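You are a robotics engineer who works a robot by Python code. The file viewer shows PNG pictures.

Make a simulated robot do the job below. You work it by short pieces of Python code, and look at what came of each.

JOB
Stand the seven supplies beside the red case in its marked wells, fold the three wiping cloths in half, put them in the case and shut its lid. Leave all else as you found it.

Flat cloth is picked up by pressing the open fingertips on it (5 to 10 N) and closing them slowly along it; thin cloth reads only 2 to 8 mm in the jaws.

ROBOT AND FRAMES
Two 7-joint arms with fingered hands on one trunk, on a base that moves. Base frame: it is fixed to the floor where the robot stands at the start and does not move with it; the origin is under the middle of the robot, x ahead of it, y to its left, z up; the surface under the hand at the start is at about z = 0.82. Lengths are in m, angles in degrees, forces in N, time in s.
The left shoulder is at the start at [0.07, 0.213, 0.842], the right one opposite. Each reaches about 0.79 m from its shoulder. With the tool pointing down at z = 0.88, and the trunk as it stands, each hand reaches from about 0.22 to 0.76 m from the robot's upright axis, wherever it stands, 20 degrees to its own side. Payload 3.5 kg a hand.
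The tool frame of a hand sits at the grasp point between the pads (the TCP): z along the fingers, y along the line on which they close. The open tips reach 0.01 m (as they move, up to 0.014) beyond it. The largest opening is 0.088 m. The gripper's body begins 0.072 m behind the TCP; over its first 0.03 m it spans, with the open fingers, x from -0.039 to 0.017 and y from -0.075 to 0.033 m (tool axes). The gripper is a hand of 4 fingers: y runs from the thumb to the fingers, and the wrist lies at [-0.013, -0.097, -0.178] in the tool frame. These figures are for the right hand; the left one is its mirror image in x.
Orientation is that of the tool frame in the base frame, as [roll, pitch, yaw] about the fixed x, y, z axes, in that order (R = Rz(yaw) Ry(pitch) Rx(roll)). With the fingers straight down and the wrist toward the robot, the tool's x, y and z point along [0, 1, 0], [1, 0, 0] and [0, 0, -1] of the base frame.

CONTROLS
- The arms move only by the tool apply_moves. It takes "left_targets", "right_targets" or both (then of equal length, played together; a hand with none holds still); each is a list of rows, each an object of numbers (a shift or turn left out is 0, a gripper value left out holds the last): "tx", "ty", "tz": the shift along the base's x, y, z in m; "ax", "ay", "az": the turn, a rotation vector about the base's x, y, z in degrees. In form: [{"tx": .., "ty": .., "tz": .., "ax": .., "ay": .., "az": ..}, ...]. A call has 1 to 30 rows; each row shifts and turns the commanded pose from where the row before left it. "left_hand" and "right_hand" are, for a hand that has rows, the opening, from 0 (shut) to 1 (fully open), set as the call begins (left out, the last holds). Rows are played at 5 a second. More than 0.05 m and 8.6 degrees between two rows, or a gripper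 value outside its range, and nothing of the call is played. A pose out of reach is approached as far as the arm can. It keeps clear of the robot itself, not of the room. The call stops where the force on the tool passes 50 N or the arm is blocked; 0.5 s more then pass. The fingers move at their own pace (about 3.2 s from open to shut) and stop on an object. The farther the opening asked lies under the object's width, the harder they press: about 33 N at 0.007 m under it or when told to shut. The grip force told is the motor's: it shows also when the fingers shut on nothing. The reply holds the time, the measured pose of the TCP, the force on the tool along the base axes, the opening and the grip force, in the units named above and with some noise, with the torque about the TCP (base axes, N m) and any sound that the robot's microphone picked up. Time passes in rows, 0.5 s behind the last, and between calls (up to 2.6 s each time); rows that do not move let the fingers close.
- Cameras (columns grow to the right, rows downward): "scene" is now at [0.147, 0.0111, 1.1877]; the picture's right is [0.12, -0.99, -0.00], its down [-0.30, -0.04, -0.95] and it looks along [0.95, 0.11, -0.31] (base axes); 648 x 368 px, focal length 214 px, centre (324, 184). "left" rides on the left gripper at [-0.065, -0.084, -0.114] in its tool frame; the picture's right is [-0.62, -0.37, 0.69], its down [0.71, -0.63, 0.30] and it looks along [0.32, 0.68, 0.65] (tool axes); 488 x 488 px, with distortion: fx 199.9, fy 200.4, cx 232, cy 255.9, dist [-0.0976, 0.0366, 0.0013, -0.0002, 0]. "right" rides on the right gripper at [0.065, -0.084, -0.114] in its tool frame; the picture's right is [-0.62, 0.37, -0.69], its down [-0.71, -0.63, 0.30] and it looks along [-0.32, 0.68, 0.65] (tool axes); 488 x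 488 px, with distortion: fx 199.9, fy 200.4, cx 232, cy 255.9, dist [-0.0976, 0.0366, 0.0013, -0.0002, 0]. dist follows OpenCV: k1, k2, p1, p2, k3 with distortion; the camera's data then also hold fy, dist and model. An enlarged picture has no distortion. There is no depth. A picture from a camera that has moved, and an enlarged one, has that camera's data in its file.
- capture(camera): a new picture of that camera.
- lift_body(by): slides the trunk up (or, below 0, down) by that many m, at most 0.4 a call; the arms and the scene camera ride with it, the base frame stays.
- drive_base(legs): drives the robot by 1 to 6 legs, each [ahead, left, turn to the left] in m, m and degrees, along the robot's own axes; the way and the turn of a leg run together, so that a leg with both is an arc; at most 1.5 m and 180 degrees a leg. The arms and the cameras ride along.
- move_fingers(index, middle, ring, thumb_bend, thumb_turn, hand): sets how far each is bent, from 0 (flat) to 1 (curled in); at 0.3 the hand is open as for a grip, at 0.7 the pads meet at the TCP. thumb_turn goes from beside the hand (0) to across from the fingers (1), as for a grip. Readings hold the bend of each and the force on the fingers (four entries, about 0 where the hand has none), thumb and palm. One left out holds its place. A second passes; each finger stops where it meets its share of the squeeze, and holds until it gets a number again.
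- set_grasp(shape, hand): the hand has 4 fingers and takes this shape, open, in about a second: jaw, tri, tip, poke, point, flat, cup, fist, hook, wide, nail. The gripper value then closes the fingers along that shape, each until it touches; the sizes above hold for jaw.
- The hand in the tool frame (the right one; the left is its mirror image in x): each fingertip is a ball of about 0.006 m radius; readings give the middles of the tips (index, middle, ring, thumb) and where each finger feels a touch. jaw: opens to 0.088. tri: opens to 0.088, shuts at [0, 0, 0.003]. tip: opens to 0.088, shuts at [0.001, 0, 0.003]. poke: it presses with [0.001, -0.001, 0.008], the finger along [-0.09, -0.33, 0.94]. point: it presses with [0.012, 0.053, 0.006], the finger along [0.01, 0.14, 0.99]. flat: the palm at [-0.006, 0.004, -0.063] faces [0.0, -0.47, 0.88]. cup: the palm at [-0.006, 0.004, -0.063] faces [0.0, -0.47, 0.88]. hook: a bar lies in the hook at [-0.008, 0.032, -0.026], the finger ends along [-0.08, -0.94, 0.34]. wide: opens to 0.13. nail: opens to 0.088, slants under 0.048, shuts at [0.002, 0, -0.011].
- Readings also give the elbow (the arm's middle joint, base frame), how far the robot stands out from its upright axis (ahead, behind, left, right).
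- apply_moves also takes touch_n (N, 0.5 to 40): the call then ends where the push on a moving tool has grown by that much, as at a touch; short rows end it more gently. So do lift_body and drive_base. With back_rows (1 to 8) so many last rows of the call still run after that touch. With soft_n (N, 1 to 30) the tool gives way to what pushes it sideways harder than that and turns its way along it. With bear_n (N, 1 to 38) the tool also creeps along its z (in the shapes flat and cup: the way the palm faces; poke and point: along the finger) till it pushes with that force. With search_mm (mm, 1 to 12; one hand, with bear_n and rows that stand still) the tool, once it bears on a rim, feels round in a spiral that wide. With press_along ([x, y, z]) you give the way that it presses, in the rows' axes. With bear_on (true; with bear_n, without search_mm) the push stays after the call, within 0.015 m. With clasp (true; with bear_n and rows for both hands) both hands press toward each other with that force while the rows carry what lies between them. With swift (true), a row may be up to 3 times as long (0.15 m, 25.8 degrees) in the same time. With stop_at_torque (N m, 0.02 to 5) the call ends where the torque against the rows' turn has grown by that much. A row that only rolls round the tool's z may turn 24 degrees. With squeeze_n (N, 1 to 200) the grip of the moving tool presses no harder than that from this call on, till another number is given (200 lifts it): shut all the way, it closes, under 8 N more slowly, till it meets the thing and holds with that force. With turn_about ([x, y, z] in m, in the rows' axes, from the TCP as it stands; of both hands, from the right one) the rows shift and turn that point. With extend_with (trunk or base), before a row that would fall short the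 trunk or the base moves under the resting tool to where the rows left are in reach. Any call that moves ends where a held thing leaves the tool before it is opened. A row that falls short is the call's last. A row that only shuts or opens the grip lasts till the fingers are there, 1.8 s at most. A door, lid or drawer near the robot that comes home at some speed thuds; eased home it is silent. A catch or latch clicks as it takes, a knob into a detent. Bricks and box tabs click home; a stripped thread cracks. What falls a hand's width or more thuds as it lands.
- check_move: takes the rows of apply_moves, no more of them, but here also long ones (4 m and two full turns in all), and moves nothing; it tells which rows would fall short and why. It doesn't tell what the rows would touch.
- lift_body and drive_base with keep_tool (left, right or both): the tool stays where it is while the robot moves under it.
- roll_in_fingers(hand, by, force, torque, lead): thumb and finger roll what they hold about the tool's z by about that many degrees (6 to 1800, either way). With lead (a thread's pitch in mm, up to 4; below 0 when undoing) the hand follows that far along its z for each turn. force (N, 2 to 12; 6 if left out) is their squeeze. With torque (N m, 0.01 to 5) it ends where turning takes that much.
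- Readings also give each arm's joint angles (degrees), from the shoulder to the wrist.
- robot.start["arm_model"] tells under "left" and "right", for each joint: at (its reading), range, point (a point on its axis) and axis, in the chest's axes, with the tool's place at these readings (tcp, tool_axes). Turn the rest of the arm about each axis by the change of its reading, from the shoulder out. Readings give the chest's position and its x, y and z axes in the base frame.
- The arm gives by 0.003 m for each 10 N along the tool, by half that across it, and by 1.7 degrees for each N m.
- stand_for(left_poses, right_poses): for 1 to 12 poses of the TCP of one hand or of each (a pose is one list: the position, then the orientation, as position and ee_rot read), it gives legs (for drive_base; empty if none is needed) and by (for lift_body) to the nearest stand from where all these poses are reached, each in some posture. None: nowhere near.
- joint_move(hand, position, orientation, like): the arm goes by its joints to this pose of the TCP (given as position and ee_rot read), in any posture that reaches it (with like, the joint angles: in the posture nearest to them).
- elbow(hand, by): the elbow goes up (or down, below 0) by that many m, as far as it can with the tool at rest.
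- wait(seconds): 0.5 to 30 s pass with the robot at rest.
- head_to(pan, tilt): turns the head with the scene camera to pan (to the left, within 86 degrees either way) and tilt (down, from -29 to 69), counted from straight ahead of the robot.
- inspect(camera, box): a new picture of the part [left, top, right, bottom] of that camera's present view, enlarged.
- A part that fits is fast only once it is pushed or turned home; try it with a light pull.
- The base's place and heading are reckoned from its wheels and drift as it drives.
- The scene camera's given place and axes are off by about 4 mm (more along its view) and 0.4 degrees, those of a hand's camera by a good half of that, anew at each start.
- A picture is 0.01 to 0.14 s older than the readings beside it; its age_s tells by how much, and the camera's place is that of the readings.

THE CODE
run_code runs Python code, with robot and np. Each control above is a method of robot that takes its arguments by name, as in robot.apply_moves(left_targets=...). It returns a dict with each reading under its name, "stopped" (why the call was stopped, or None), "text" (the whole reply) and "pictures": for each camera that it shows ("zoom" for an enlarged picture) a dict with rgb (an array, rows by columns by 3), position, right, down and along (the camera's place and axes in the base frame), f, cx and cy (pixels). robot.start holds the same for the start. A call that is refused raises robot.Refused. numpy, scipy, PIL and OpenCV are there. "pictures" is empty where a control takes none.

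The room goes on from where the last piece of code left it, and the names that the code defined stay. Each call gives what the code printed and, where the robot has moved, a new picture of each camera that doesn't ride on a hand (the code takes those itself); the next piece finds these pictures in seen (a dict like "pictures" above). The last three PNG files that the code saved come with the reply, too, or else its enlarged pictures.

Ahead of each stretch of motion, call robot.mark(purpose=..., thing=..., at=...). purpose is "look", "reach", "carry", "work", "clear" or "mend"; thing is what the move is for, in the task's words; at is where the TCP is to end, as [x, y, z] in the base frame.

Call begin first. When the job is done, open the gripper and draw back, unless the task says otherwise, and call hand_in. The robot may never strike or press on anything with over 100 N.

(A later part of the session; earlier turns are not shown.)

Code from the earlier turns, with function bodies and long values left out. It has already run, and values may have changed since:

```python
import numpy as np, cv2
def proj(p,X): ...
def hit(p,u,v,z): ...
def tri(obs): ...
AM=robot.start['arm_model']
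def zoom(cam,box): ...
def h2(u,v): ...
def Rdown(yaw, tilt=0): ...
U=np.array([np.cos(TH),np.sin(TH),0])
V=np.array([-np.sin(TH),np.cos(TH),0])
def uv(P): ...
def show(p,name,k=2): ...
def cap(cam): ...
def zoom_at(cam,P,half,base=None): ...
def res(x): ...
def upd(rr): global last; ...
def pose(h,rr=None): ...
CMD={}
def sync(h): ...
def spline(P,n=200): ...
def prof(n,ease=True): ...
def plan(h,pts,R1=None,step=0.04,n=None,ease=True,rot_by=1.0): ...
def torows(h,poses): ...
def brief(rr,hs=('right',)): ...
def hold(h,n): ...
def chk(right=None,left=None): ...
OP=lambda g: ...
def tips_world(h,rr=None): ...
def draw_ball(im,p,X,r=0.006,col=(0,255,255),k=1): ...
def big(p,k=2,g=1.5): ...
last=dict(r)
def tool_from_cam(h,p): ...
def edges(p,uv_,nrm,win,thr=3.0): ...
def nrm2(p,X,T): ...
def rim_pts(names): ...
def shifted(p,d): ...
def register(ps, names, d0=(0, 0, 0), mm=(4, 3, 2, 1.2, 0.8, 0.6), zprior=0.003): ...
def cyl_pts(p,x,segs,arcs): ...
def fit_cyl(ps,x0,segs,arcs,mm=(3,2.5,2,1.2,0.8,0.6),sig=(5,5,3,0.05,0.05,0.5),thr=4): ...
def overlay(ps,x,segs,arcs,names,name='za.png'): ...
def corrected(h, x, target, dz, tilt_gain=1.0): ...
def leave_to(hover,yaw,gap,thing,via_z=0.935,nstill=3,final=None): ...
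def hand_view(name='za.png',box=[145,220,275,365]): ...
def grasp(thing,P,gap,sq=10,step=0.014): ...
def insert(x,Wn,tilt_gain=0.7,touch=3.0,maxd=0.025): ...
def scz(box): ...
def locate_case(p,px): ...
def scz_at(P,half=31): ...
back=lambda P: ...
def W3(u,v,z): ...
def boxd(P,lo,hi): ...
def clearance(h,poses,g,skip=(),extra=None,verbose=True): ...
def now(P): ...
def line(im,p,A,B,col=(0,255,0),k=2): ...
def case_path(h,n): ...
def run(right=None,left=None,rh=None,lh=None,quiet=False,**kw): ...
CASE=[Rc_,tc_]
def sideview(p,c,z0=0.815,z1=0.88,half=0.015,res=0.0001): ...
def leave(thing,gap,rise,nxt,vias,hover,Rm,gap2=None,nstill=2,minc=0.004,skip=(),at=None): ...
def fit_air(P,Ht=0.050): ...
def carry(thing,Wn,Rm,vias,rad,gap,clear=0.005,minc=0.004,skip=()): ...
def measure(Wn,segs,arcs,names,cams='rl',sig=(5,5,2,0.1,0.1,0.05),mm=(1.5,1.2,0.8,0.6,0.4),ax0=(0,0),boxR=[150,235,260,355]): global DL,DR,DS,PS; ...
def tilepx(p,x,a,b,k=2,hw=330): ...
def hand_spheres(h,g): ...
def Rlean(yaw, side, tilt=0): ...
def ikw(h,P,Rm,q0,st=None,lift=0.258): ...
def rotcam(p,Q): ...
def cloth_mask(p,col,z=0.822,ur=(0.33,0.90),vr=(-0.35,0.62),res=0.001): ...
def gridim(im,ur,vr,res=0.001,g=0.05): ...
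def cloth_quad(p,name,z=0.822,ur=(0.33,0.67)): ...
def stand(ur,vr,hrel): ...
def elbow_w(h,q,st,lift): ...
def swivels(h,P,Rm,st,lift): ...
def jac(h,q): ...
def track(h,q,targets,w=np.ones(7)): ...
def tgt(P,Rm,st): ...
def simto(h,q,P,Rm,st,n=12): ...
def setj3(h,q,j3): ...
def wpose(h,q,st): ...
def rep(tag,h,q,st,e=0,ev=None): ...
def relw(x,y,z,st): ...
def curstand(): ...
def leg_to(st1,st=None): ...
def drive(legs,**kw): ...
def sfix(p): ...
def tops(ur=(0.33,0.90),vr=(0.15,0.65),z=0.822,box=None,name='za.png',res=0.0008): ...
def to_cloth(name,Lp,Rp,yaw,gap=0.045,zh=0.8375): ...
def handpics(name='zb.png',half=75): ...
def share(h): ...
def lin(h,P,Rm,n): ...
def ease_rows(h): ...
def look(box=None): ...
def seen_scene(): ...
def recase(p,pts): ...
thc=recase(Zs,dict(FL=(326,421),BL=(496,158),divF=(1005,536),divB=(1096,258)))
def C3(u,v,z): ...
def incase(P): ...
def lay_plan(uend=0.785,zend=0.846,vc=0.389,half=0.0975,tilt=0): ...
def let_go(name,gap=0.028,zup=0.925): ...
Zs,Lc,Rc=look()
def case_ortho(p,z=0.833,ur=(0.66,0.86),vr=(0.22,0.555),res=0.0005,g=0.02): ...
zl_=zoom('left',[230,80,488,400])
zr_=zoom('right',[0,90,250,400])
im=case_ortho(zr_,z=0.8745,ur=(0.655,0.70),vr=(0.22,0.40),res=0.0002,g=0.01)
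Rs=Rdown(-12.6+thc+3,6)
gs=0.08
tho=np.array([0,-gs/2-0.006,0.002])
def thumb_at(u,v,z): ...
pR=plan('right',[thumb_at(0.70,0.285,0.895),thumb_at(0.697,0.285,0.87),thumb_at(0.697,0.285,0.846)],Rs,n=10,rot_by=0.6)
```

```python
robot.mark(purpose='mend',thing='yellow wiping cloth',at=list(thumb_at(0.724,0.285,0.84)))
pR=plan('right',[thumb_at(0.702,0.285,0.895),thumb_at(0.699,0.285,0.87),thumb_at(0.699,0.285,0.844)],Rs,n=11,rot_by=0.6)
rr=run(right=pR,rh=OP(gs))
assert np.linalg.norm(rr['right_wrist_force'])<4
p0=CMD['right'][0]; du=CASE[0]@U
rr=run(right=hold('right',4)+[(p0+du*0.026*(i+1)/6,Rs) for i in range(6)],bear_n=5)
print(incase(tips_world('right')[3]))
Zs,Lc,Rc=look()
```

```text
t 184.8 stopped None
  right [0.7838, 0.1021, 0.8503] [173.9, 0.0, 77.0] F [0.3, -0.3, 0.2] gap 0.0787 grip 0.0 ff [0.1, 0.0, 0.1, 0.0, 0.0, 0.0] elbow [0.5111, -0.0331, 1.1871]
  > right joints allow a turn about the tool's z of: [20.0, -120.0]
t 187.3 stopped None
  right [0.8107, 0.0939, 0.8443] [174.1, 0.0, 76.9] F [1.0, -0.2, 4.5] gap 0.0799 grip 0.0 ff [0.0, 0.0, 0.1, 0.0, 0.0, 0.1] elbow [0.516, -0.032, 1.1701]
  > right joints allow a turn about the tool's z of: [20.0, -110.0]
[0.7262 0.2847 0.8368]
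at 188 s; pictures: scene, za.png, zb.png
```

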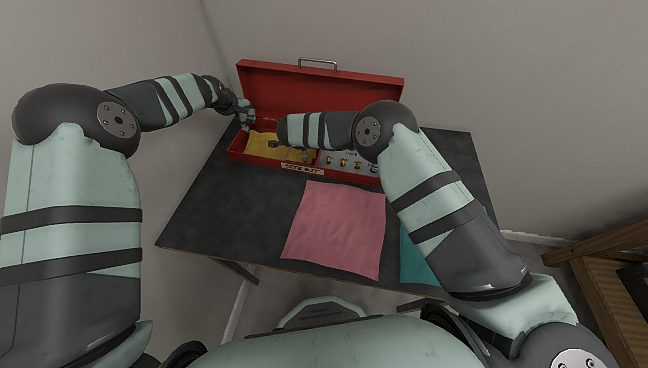

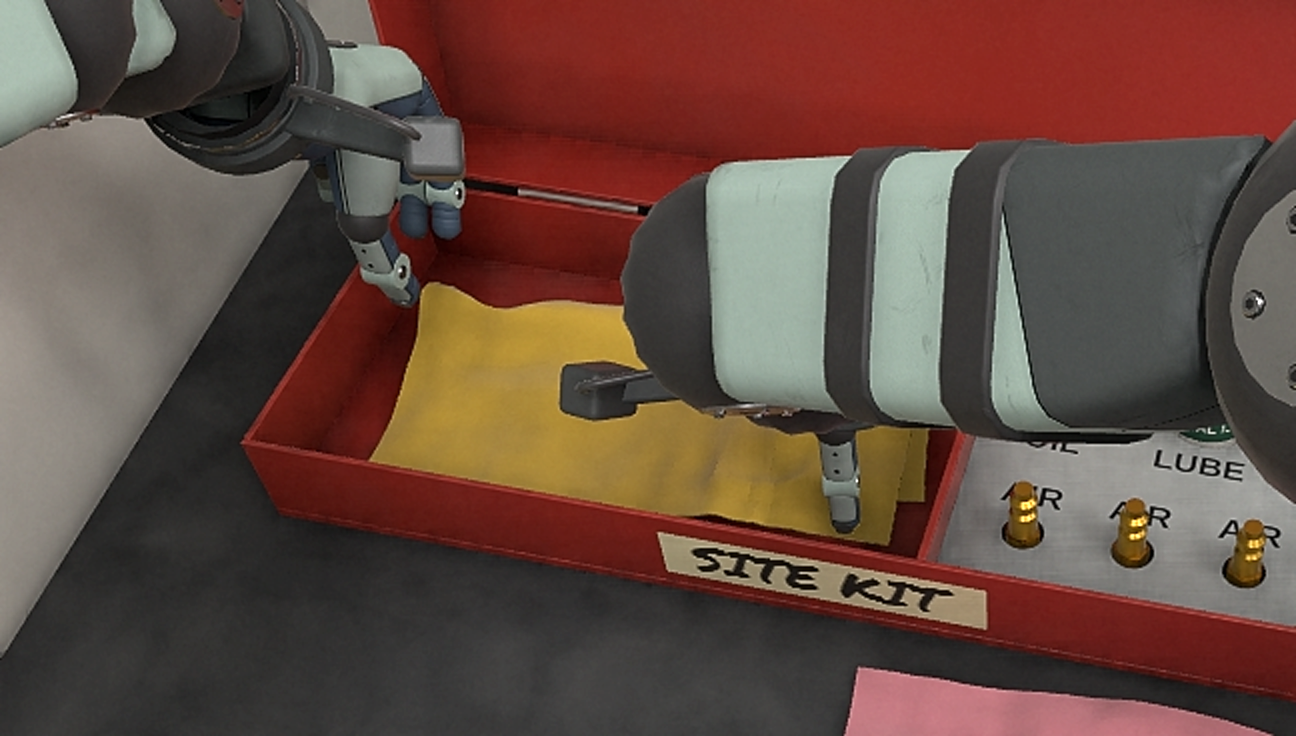

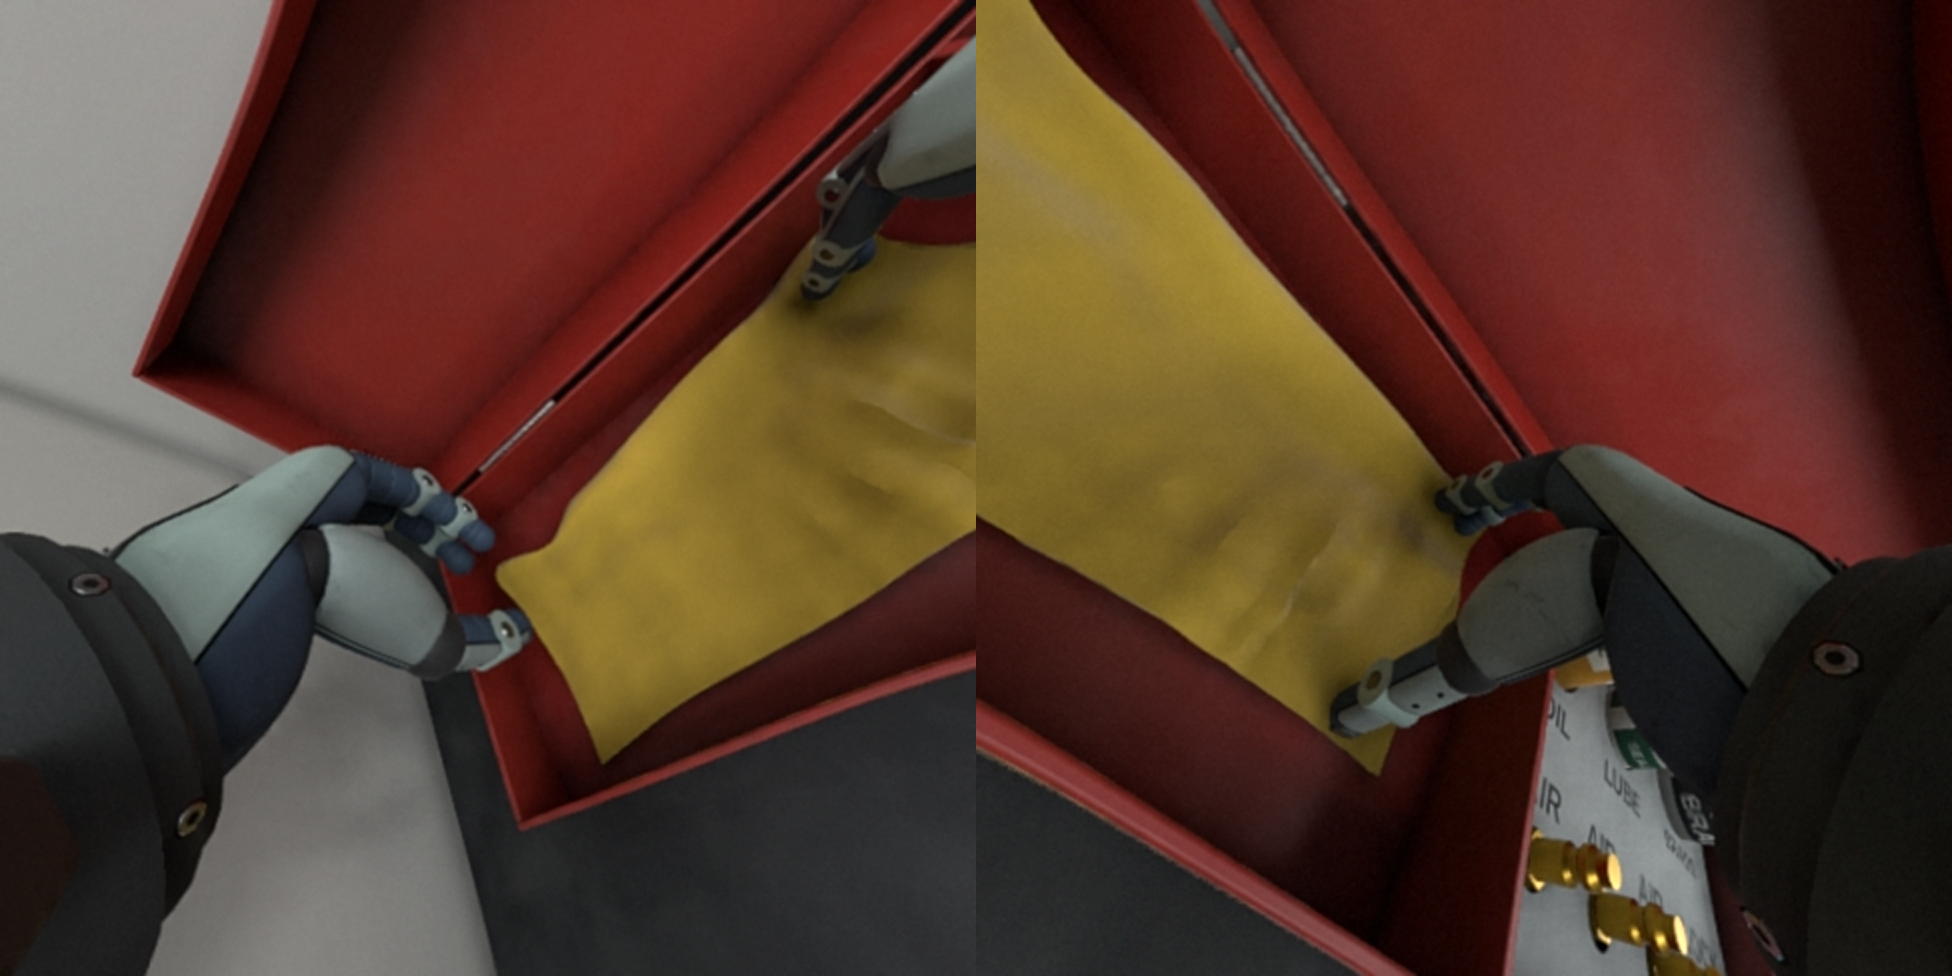

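```python
print('top',incase(hit(Zs,*h2(890,544),0.833)),'low',incase(hit(Zs,*h2(925,501),0.831)))
zl_=zoom('left',[230,80,488,400]); zr_=zoom('right',[0,90,280,420])
show(np.vstack([np.hstack([case_ortho(zl_),case_ortho(zr_)]),np.hstack([case_ortho(Zs),case_ortho(Zs,0.845)])]),'za.png',1)
```

```text
top [0.7113 0.2652 0.833 ] low [0.7403 0.2568 0.831 ]
at 188 s; pictures: za.png
```

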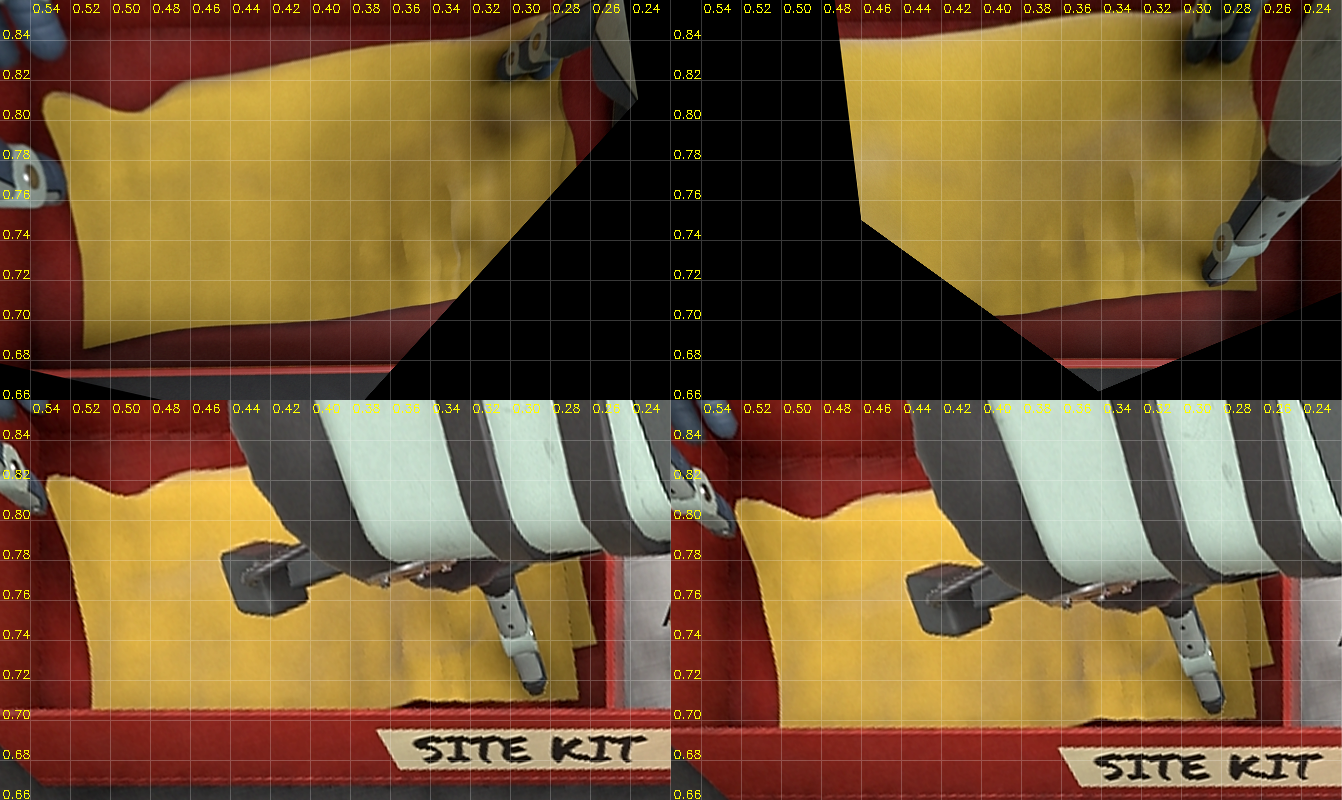

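```python
p=sfix(cap('scene')); show(big(p,2,1.3),'za.png',1)
Z=sfix(zoom_at('scene',C3(0.76,0.389,0.835),55,p)); show(big(Z,2,1.3),'zb.png',1)
```

```text
at 188 s; pictures: za.png, zb.png
```

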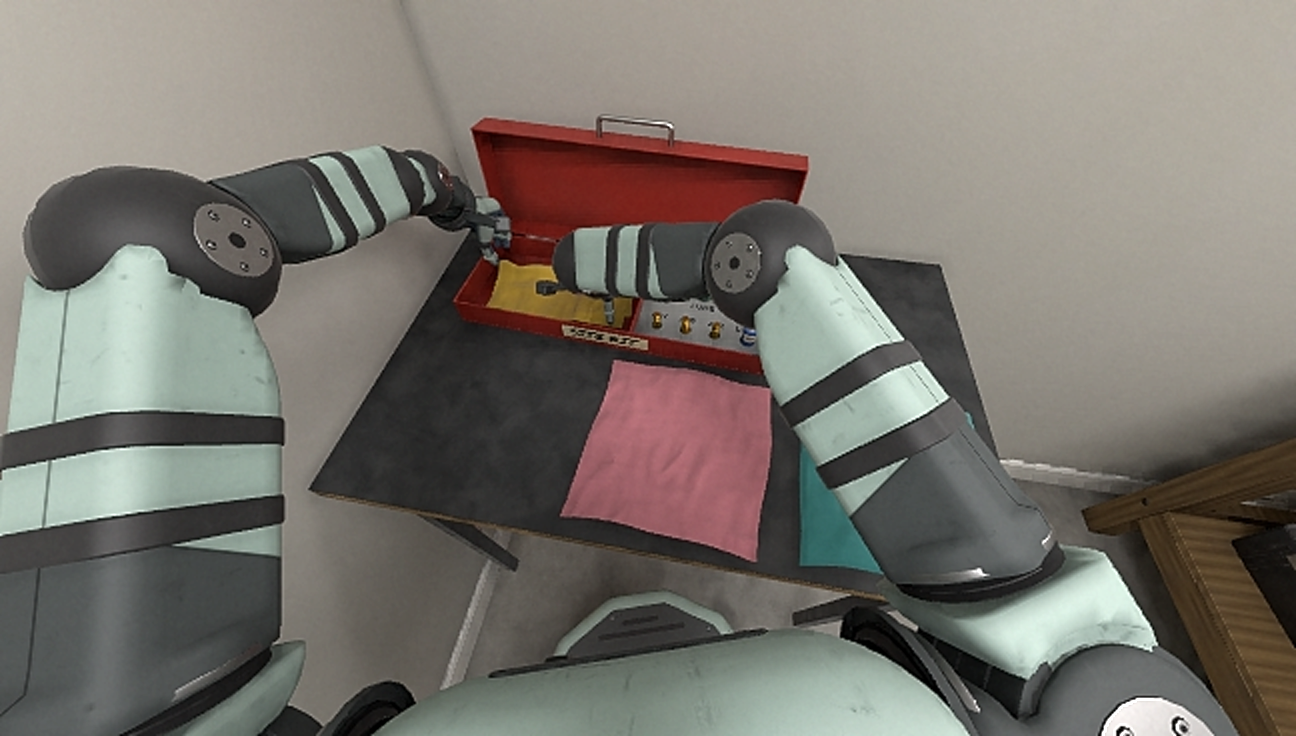

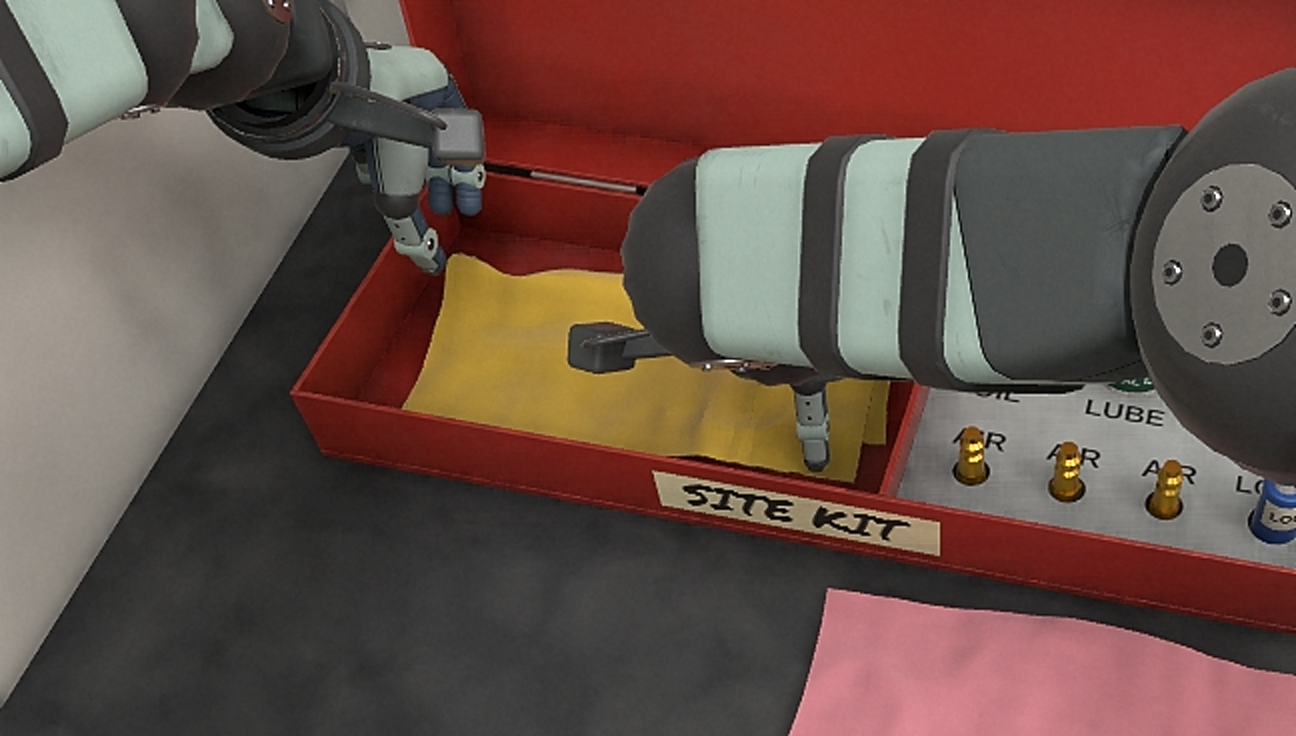

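```python
Lc=cap('left'); Rc=cap('right'); show(np.hstack([big(Lc,2,1.3),big(Rc,2,1.3)]),'zb.png',1)
show(np.vstack([case_ortho(Z),case_ortho(Lc),case_ortho(Rc)]),'za.png',1)
print(last['text'])
```

```text
time: 187.3
left_position: [0.8429, 0.2873, 0.9245]
left_ee_rot: [179.9, 0.1, 83.3]
left_wrist_force: [0.2, -0.1, -0.4]
left_ft_torque: [-0.01, -0.01, 0.0]
left_finger_gap: 0.029
left_grasp_force: 0.1
left_shape: tri
left_bend: [0.57, 0.58, 0.95, 0.56, 1.0]
left_finger forces: [0.0, 0.0, 0.0, 0.0, 0.0, 0.1]
left_fingertips: [[-0.0068, 0.0204, 0.0035], [0.0066, 0.0201, 0.0029], [0.0204, -0.0057, -0.0478], [0.0003, -0.0213, 0.0019]]
left_joint angles: [121.3, 4.2, 12.5, 62.8, 5.3, -22.3, -16.7]
left_elbow: [0.4761, 0.3221, 1.228]
right_position: [0.8107, 0.0939, 0.8443]
right_ee_rot: [174.1, 0.0, 76.9]
right_wrist_force: [1.0, -0.2, 4.5]
right_ft_torque: [0.07, 0.22, 0.01]
right_finger_gap: 0.0799
right_grasp_force: 0.0
right_shape: tri
right_bend: [0.33, 0.34, 0.95, 0.33, 0.98]
right_finger forces: [0.0, 0.0, 0.1, 0.0, 0.0, 0.1]
right_fingertips: [[0.0065, 0.0455, 0.0026], [-0.0066, 0.0457, 0.0029], [-0.0208, -0.0065, -0.0463], [-0.0002, -0.0474, 0.0026]]
right_joint angles: [109.2, -13.3, 37.6, 61.9, 51.5, 1.4, 9.3]
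right_elbow: [0.516, -0.032, 1.1701]
right joints allow a turn about the tool's z of: [20.0, -110.0]
trunk travel left (down, up): [-0.662, 0.178]
robot x, y, heading: [0.1593, 0.0638, 5.2]
stands out: [0.75, 0.26, 0.28, 0.28]
chest position: [0.1651, 0.0661, 1.0987]
chest axes: [[0.9962, 0.0874, -0.0039], [-0.0874, 0.9962, -0.0007], [0.0039, 0.001, 1.0]]
head pan, tilt: [-7.9, 56.0]
at 188 s; pictures: zb.png, za.png
```

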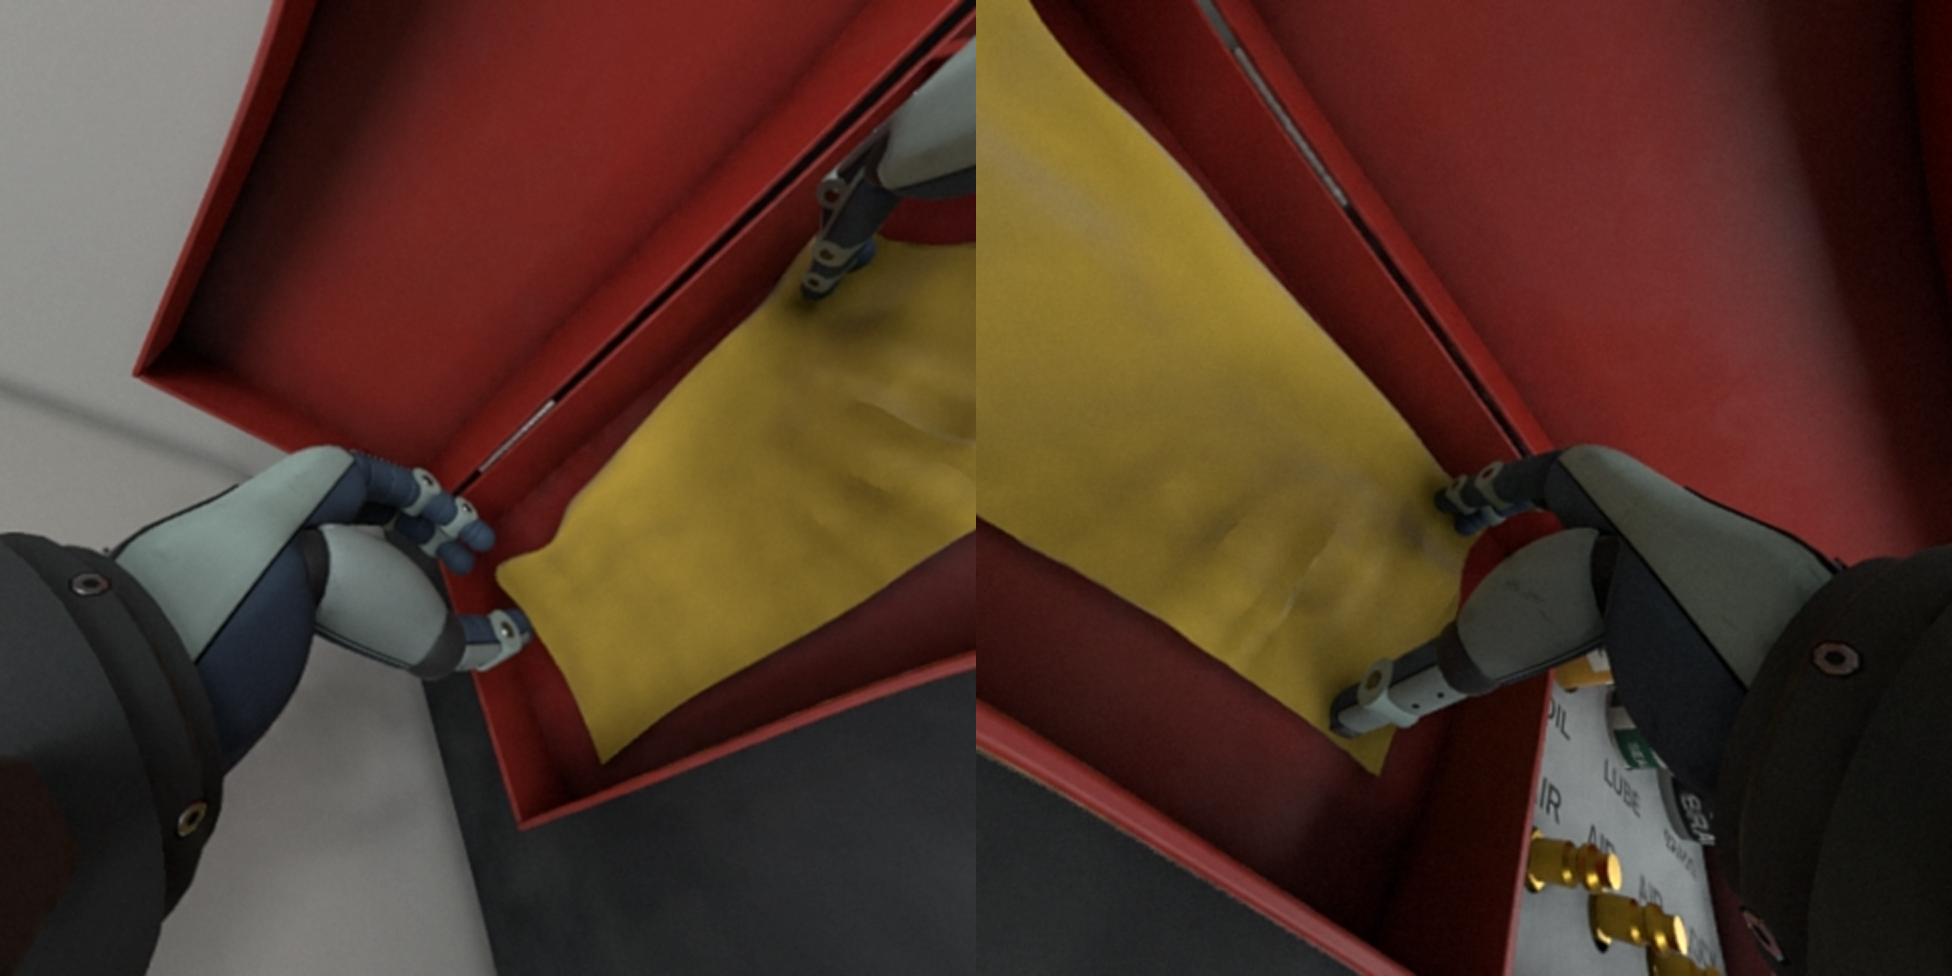

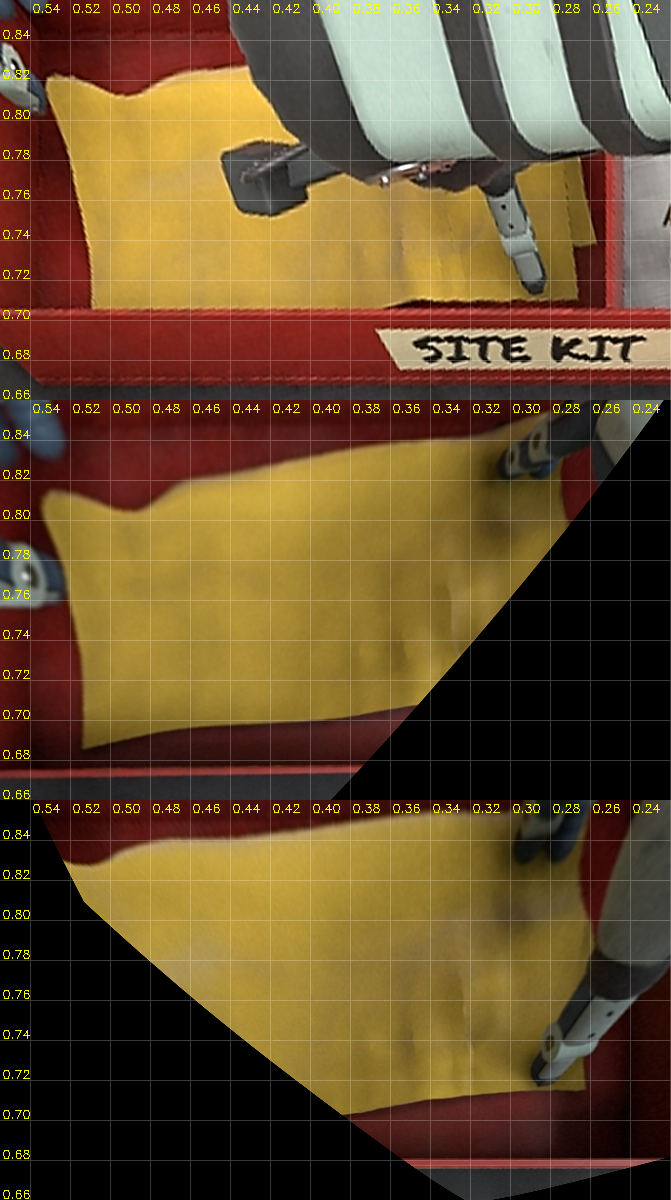

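```python
sync('right'); p,Rm=CMD['right']; c=incase(p); print('right in case',c, 'left',incase(CMD['left'][0]))
P=plan('right',[C3(c[0],c[1],c[2]+0.03),C3(c[0]-0.004,c[1],c[2]+0.06),C3(0.752,c[1],0.927)],Rdown(-12.6+6),n=7)
clearance('right',P,0.08,skip=('table',)); chk(right=P)
# elbow prediction for candidate stands
for sv in (0.10,0.05,0.0,-0.05):
    st=stand(-0.02,sv,17.8); print('stand v',sv)
    for h,vv,v2 in (('left',0.228,0.484),('right',0.033,0.289)):
        q=np.array(last[h+'_joint angles'])
        q,e,ev=simto(h,q,W3(0.517,vv,0.8375),Rdown(-12.6-3.5),st); rep('pick',h,q,st,e,ev)
        q,e,ev=simto(h,q,W3(0.517,vv,0.935),Rdown(-12.6-3.5),st)
        q,e,ev=simto(h,q,W3(0.56,v2-(0.10-sv),0.912),Rdown(-12.6+0),st); rep('front',h,q,st,e,ev)
```

```text
right in case [0.773  0.2873 0.8443] left [0.75   0.4825 0.925 ]
right clearance mm (row): {'backw': (12, 1), 'div': (14, 0), 'lid': (18, 0), 'plate': (29, 0)}
every row is in reach
right fingertips at the last pose, as now bent (base frame): [[0.836, 0.102, 0.922], [0.835, 0.088, 0.922], [0.781, 0.08, 0.972], [0.741, 0.106, 0.923]]
stand v 0.1
pick     left  [125. -15.  27.  91.  15.   4.  -2.] tcp [0.517 0.228 0.838] elbow [0.241 0.312 1.239] err 0.0 max v 0.413
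front    left  [124.  10.  11.  72.   1. -18. -25.] tcp [0.56  0.484 0.912] elbow [0.21  0.447 1.239] err 0.0 max v 0.447
pick     right [128.  24.  30. 120.  48.  24.  15.] tcp [0.517 0.033 0.838] elbow [ 0.364 -0.113  1.249] err 0.0 max v 0.066
front    right [120. -15.  42.  67.  55. -11.  12.] tcp [0.56  0.289 0.912] elbow [0.321 0.085 1.224] err 0.0 max v 0.085
stand v 0.05
pick     left  [125.  -9.  23.  93.  10.   5.  -8.] tcp [0.517 0.228 0.838] elbow [0.238 0.296 1.243] err 0.0 max v 0.365
front    left  [124.  10.  11.  72.   0. -18. -25.] tcp [0.56  0.434 0.912] elbow [0.21  0.396 1.239] err 0.0 max v 0.396
pick     right [125.  16.  35. 115.  52.  20.  21.] tcp [0.517 0.033 0.838] elbow [ 0.368 -0.117  1.245] err 0.0 max v 0.020
front    right [120. -14.  43.  67.  56. -11.  11.] tcp [0.56  0.239 0.912] elbow [0.323 0.034 1.222] err 0.0 max v 0.034
stand v 0.0
pick     left  [124.  -3.  19.  93.   6.   4. -14.] tcp [0.517 0.228 0.838] elbow [0.233 0.278 1.243] err 0.0 max v 0.317
front    left  [124.  10.  11.  72.  -0. -18. -24.] tcp [0.56  0.384 0.912] elbow [0.211 0.345 1.24 ] err 0.0 max v 0.345
pick     right [122.   8.  40. 108.  55.  16.  25.] tcp [0.517 0.033 0.838] elbow [ 0.366 -0.124  1.236] err 0.0 max v -0.027
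front    right [120. -14.  44.  67.  56. -10.  10.] tcp [0.56  0.189 0.912] elbow [ 0.324 -0.017  1.221] err 0.0 max v -0.017
stand v -0.05
pick     left  [123.   2.  15.  91.   2.   2. -20.] tcp [0.517 0.228 0.838] elbow [0.227 0.258 1.24 ] err 0.0 max v 0.269
front    left  [124.  10.  10.  72.  -1. -18. -24.] tcp [0.56  0.334 0.912] elbow [0.211 0.295 1.24 ] err 0.0 max v 0.295
pick     right [119.   1.  43.  99.  57.  11.  26.] tcp [0.517 0.033 0.838] elbow [ 0.36  -0.135  1.225] err 0.0 max v -0.074
front    right [119. -14.  44.  66.  57. -10.   9.] tcp [0.56  0.139 0.912] elbow [ 0.326 -0.068  1.22 ] err 0.0 max v -0.068
at 188 s; pictures: scene
```

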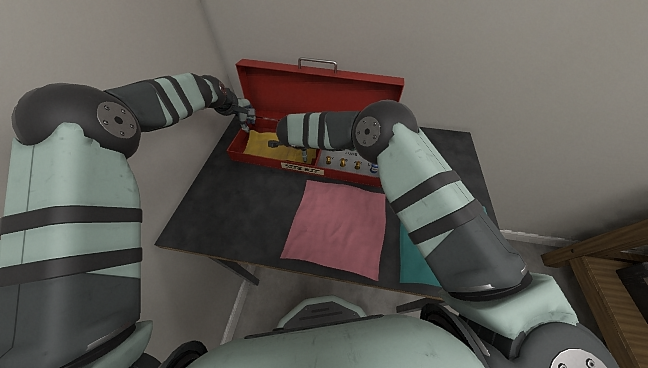

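```python
print(AM['right']['range'])
ps=sfix(cap('scene'))
Zp=sfix(zoom_at('scene',W3(0.52,0.135,0.82),70,ps))
m,UU,VV,Qp=cloth_quad(Zp,'pink'); print('pink corners',Qp.round(4),'centre',Qp.mean(0), 'mask centre',UU[m].mean(),VV[m].mean())
st0=curstand(); print(uv([st0[0],st0[1],0]))
# reach test from the new stand, by shifting the targets
sh=W3(0.1635,0,0)
pL=[(W3(0.517,0.228,0.93)+sh,Rdown(-12.6-3.5)),(W3(0.517,0.228,0.835)+sh,Rdown(-12.6-3.5))]
pR=[(W3(0.773,0.27,0.93),Rdown(-12.6)),(W3(0.517,0.033,0.93)+sh,Rdown(-12.6-3.5)),(W3(0.517,0.033,0.835)+sh,Rdown(-12.6-3.5))]
chk(left=pL); chk(right=pR)
```

```text
[[-66.0, 170.0], [-23.0, 147.0], [-147.0, 147.0], [2.0, 144.0], [-84.0, 84.0], [-115.0, 115.0], [-172.0, 172.0]]
pink corners [[0.649 0.251]
 [0.636 0.003]
 [0.383 0.017]
 [0.396 0.269]] centre [0.516 0.135] mask centre 0.5193505128807453 0.1321564482029594
[0.1438 0.0996 0.    ]
left hand would fall short: row 1, 2 (row 1: the arm would meet the other arm; short by 0.159 m and 6.0 degrees; the last pose is in reach with the trunk moved by 0.1 m; with extend_with the robot looks for a place from which the rows are in reach)
left fingertips at the last pose, as now bent (base frame): [[0.731, 0.061, 0.832], [0.735, 0.075, 0.832], [0.714, 0.095, 0.882], [0.694, 0.079, 0.833]]
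every row is in reach
right fingertips at the last pose, as now bent (base frame): [[0.717, -0.122, 0.83], [0.713, -0.135, 0.83], [0.659, -0.134, 0.88], [0.623, -0.102, 0.831]]
at 188 s; pictures: scene, 363_zoom.png
```

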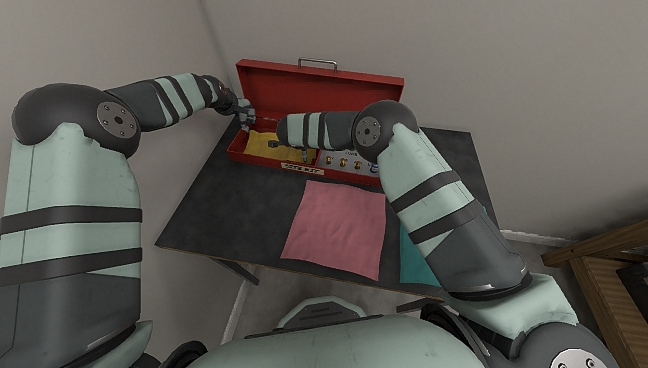

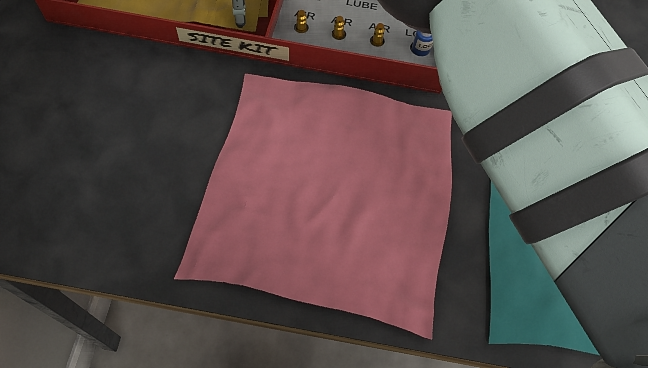

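```python
pL=[(W3(0.75,0.47,0.93),Rdown(-12.6))]+pL; chk(right=pR,left=pL)
robot.mark(purpose='clear',thing='yellow wiping cloth',at=list(P[-1][0]))
rr=run(right=P)
Z=sfix(zoom_at('scene',C3(0.76,0.389,0.835),55,cap('scene'))); show(big(Z,2,1.3),'za.png',1)
Lc=cap('left'); Rc=cap('right'); show(np.hstack([big(Lc,2,1.3),big(Rc,2,1.3)]),'zb.png',1)
```

```text
every row is in reach
left fingertips at the last pose, as now bent (base frame): [[0.731, 0.061, 0.832], [0.735, 0.075, 0.832], [0.714, 0.095, 0.882], [0.694, 0.079, 0.833]]
right fingertips at the last pose, as now bent (base frame): [[0.717, -0.122, 0.83], [0.713, -0.135, 0.83], [0.659, -0.134, 0.88], [0.623, -0.102, 0.831]]
t 189.5 stopped None
  right [0.7894, 0.1003, 0.9252] [179.8, 0.1, 83.2] F [0.3, 0.2, 0.4] gap 0.0806 grip 0.1 ff [0.0, 0.1, 0.0, 0.1, 0.0, 0.0] elbow [0.4989, -0.0559, 1.2329]
  > right joints allow a turn about the tool's z of: [20.0, -100.0]
at 190 s; pictures: scene, za.png, zb.png
```

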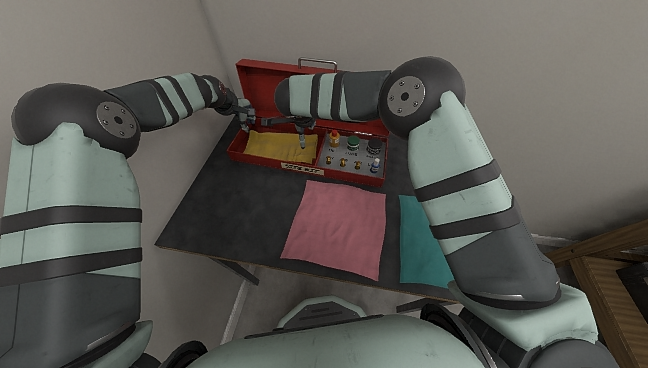

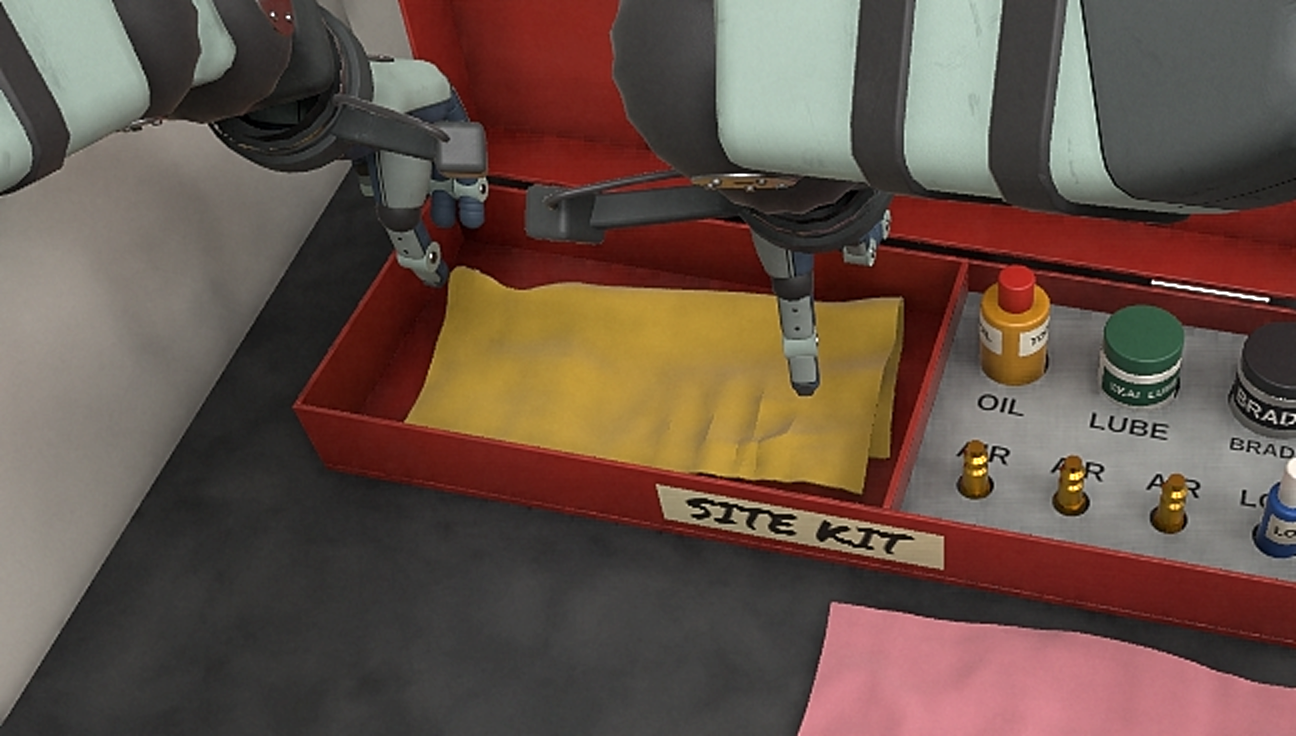

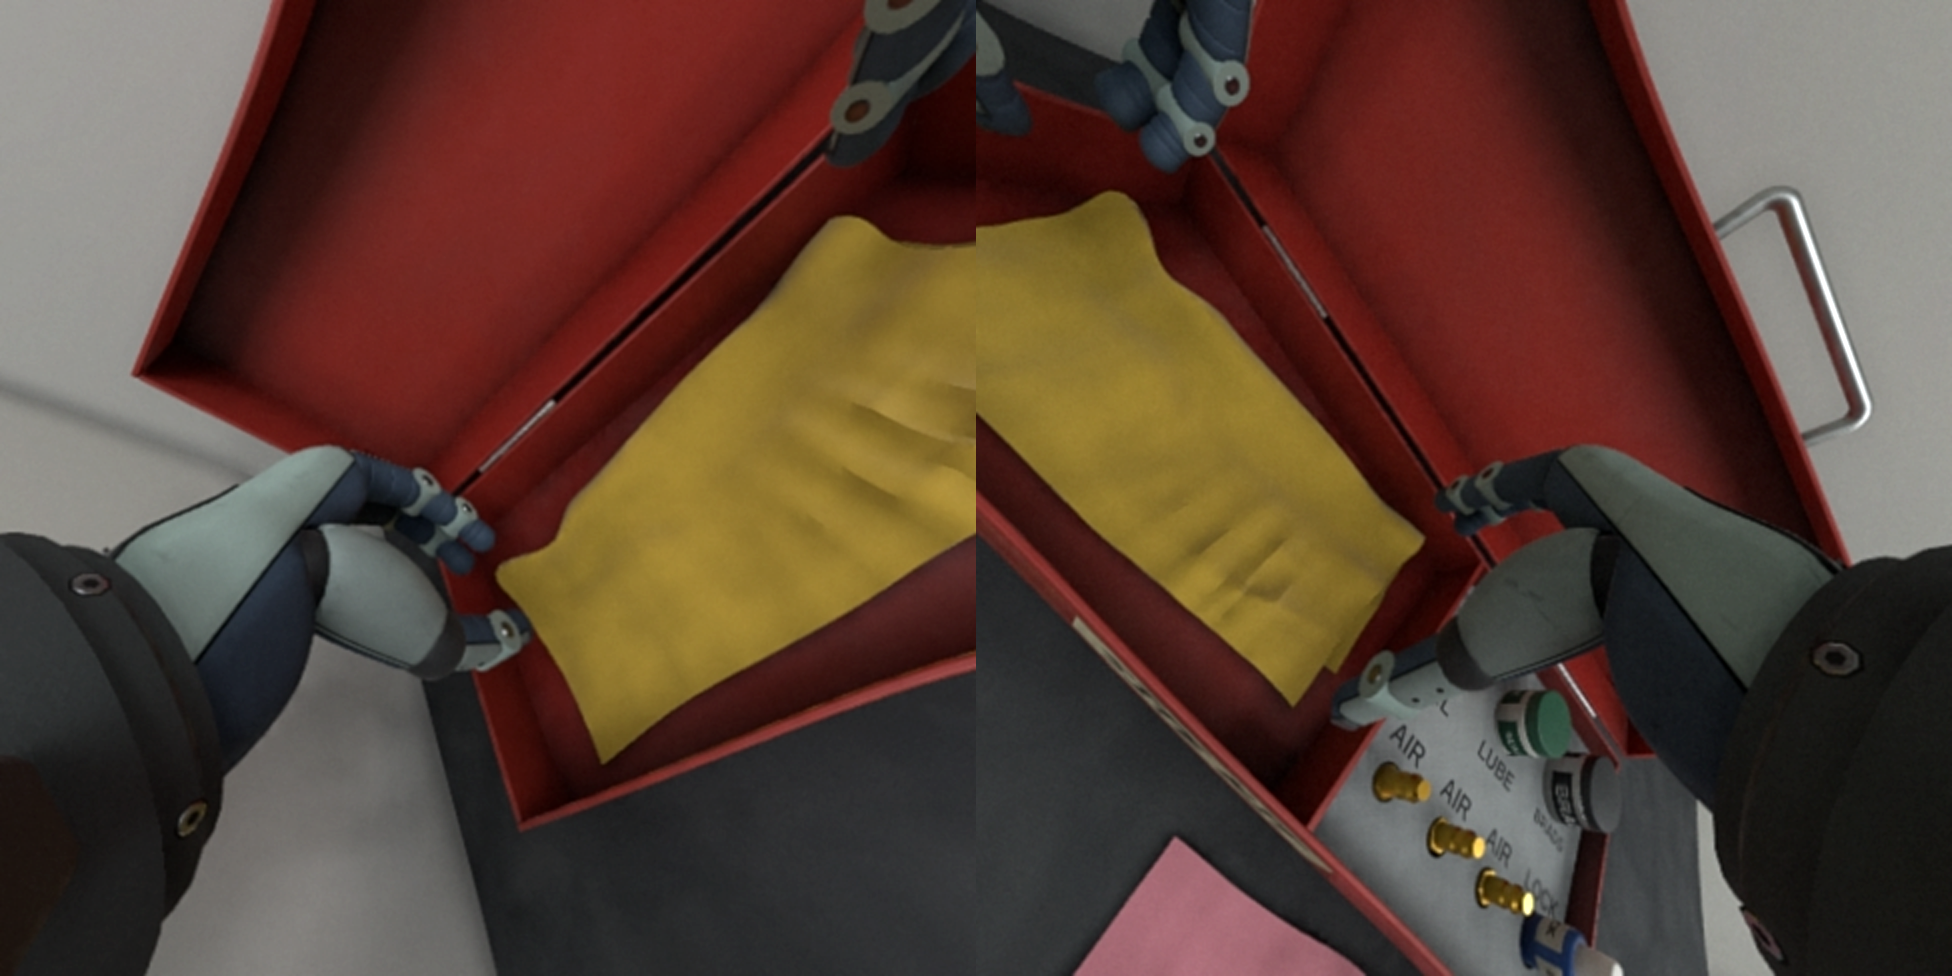

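```python
leg=leg_to(stand(-0.02,0.08,17.8)); print(leg)
robot.mark(purpose='reach',thing='pink wiping cloth',at=list(W3(0.517,0.035,0.835)))
drive([leg])
ps=sfix(cap('scene')); show(big(ps,2,1.3),'za.png',1)
Zp=sfix(zoom_at('scene',W3(0.56,0.135,0.82),65,ps)); show(big(Zp,2,1.3),'zb.png',1)
m,UU,VV,Qp2=cloth_quad(Zp,'pink'); print('pink corners',Qp2.round(4),'centre',Qp2.mean(0), 'mask centre',UU[m].mean(),VV[m].mean())
```

```text
[-0.1620978796602259, 0.03142880101879086, 8.881784197001252e-16]
t 191.6 stopped None
  left [0.6784, 0.3075, 0.9239] [-180.0, 0.1, 83.5] F [0.4, -0.3, -0.2] gap 0.029 grip 0.2 ff [0.0, 0.1, 0.0, 0.0, 0.0, 0.0] elbow [0.311, 0.3409, 1.2281]
  right [0.626, 0.12, 0.9242] [179.8, 0.1, 83.4] F [0.3, -0.2, 0.0] gap 0.0806 grip 0.1 ff [0.0, 0.1, 0.0, 0.1, 0.0, 0.1] elbow [0.336, -0.037, 1.233]
 stand uv [-0.0195  0.081 ] 18.1 [-0.0049, 0.0804, 5.5] left elbow [0.2291 0.4005 1.2281]
pink corners [[0.65  0.25 ]
 [0.638 0.004]
 [0.385 0.017]
 [0.398 0.268]] centre [0.5177 0.1347] mask centre 0.5213673280236265 0.1313185824025633
at 192 s; pictures: scene, za.png, zb.png
```

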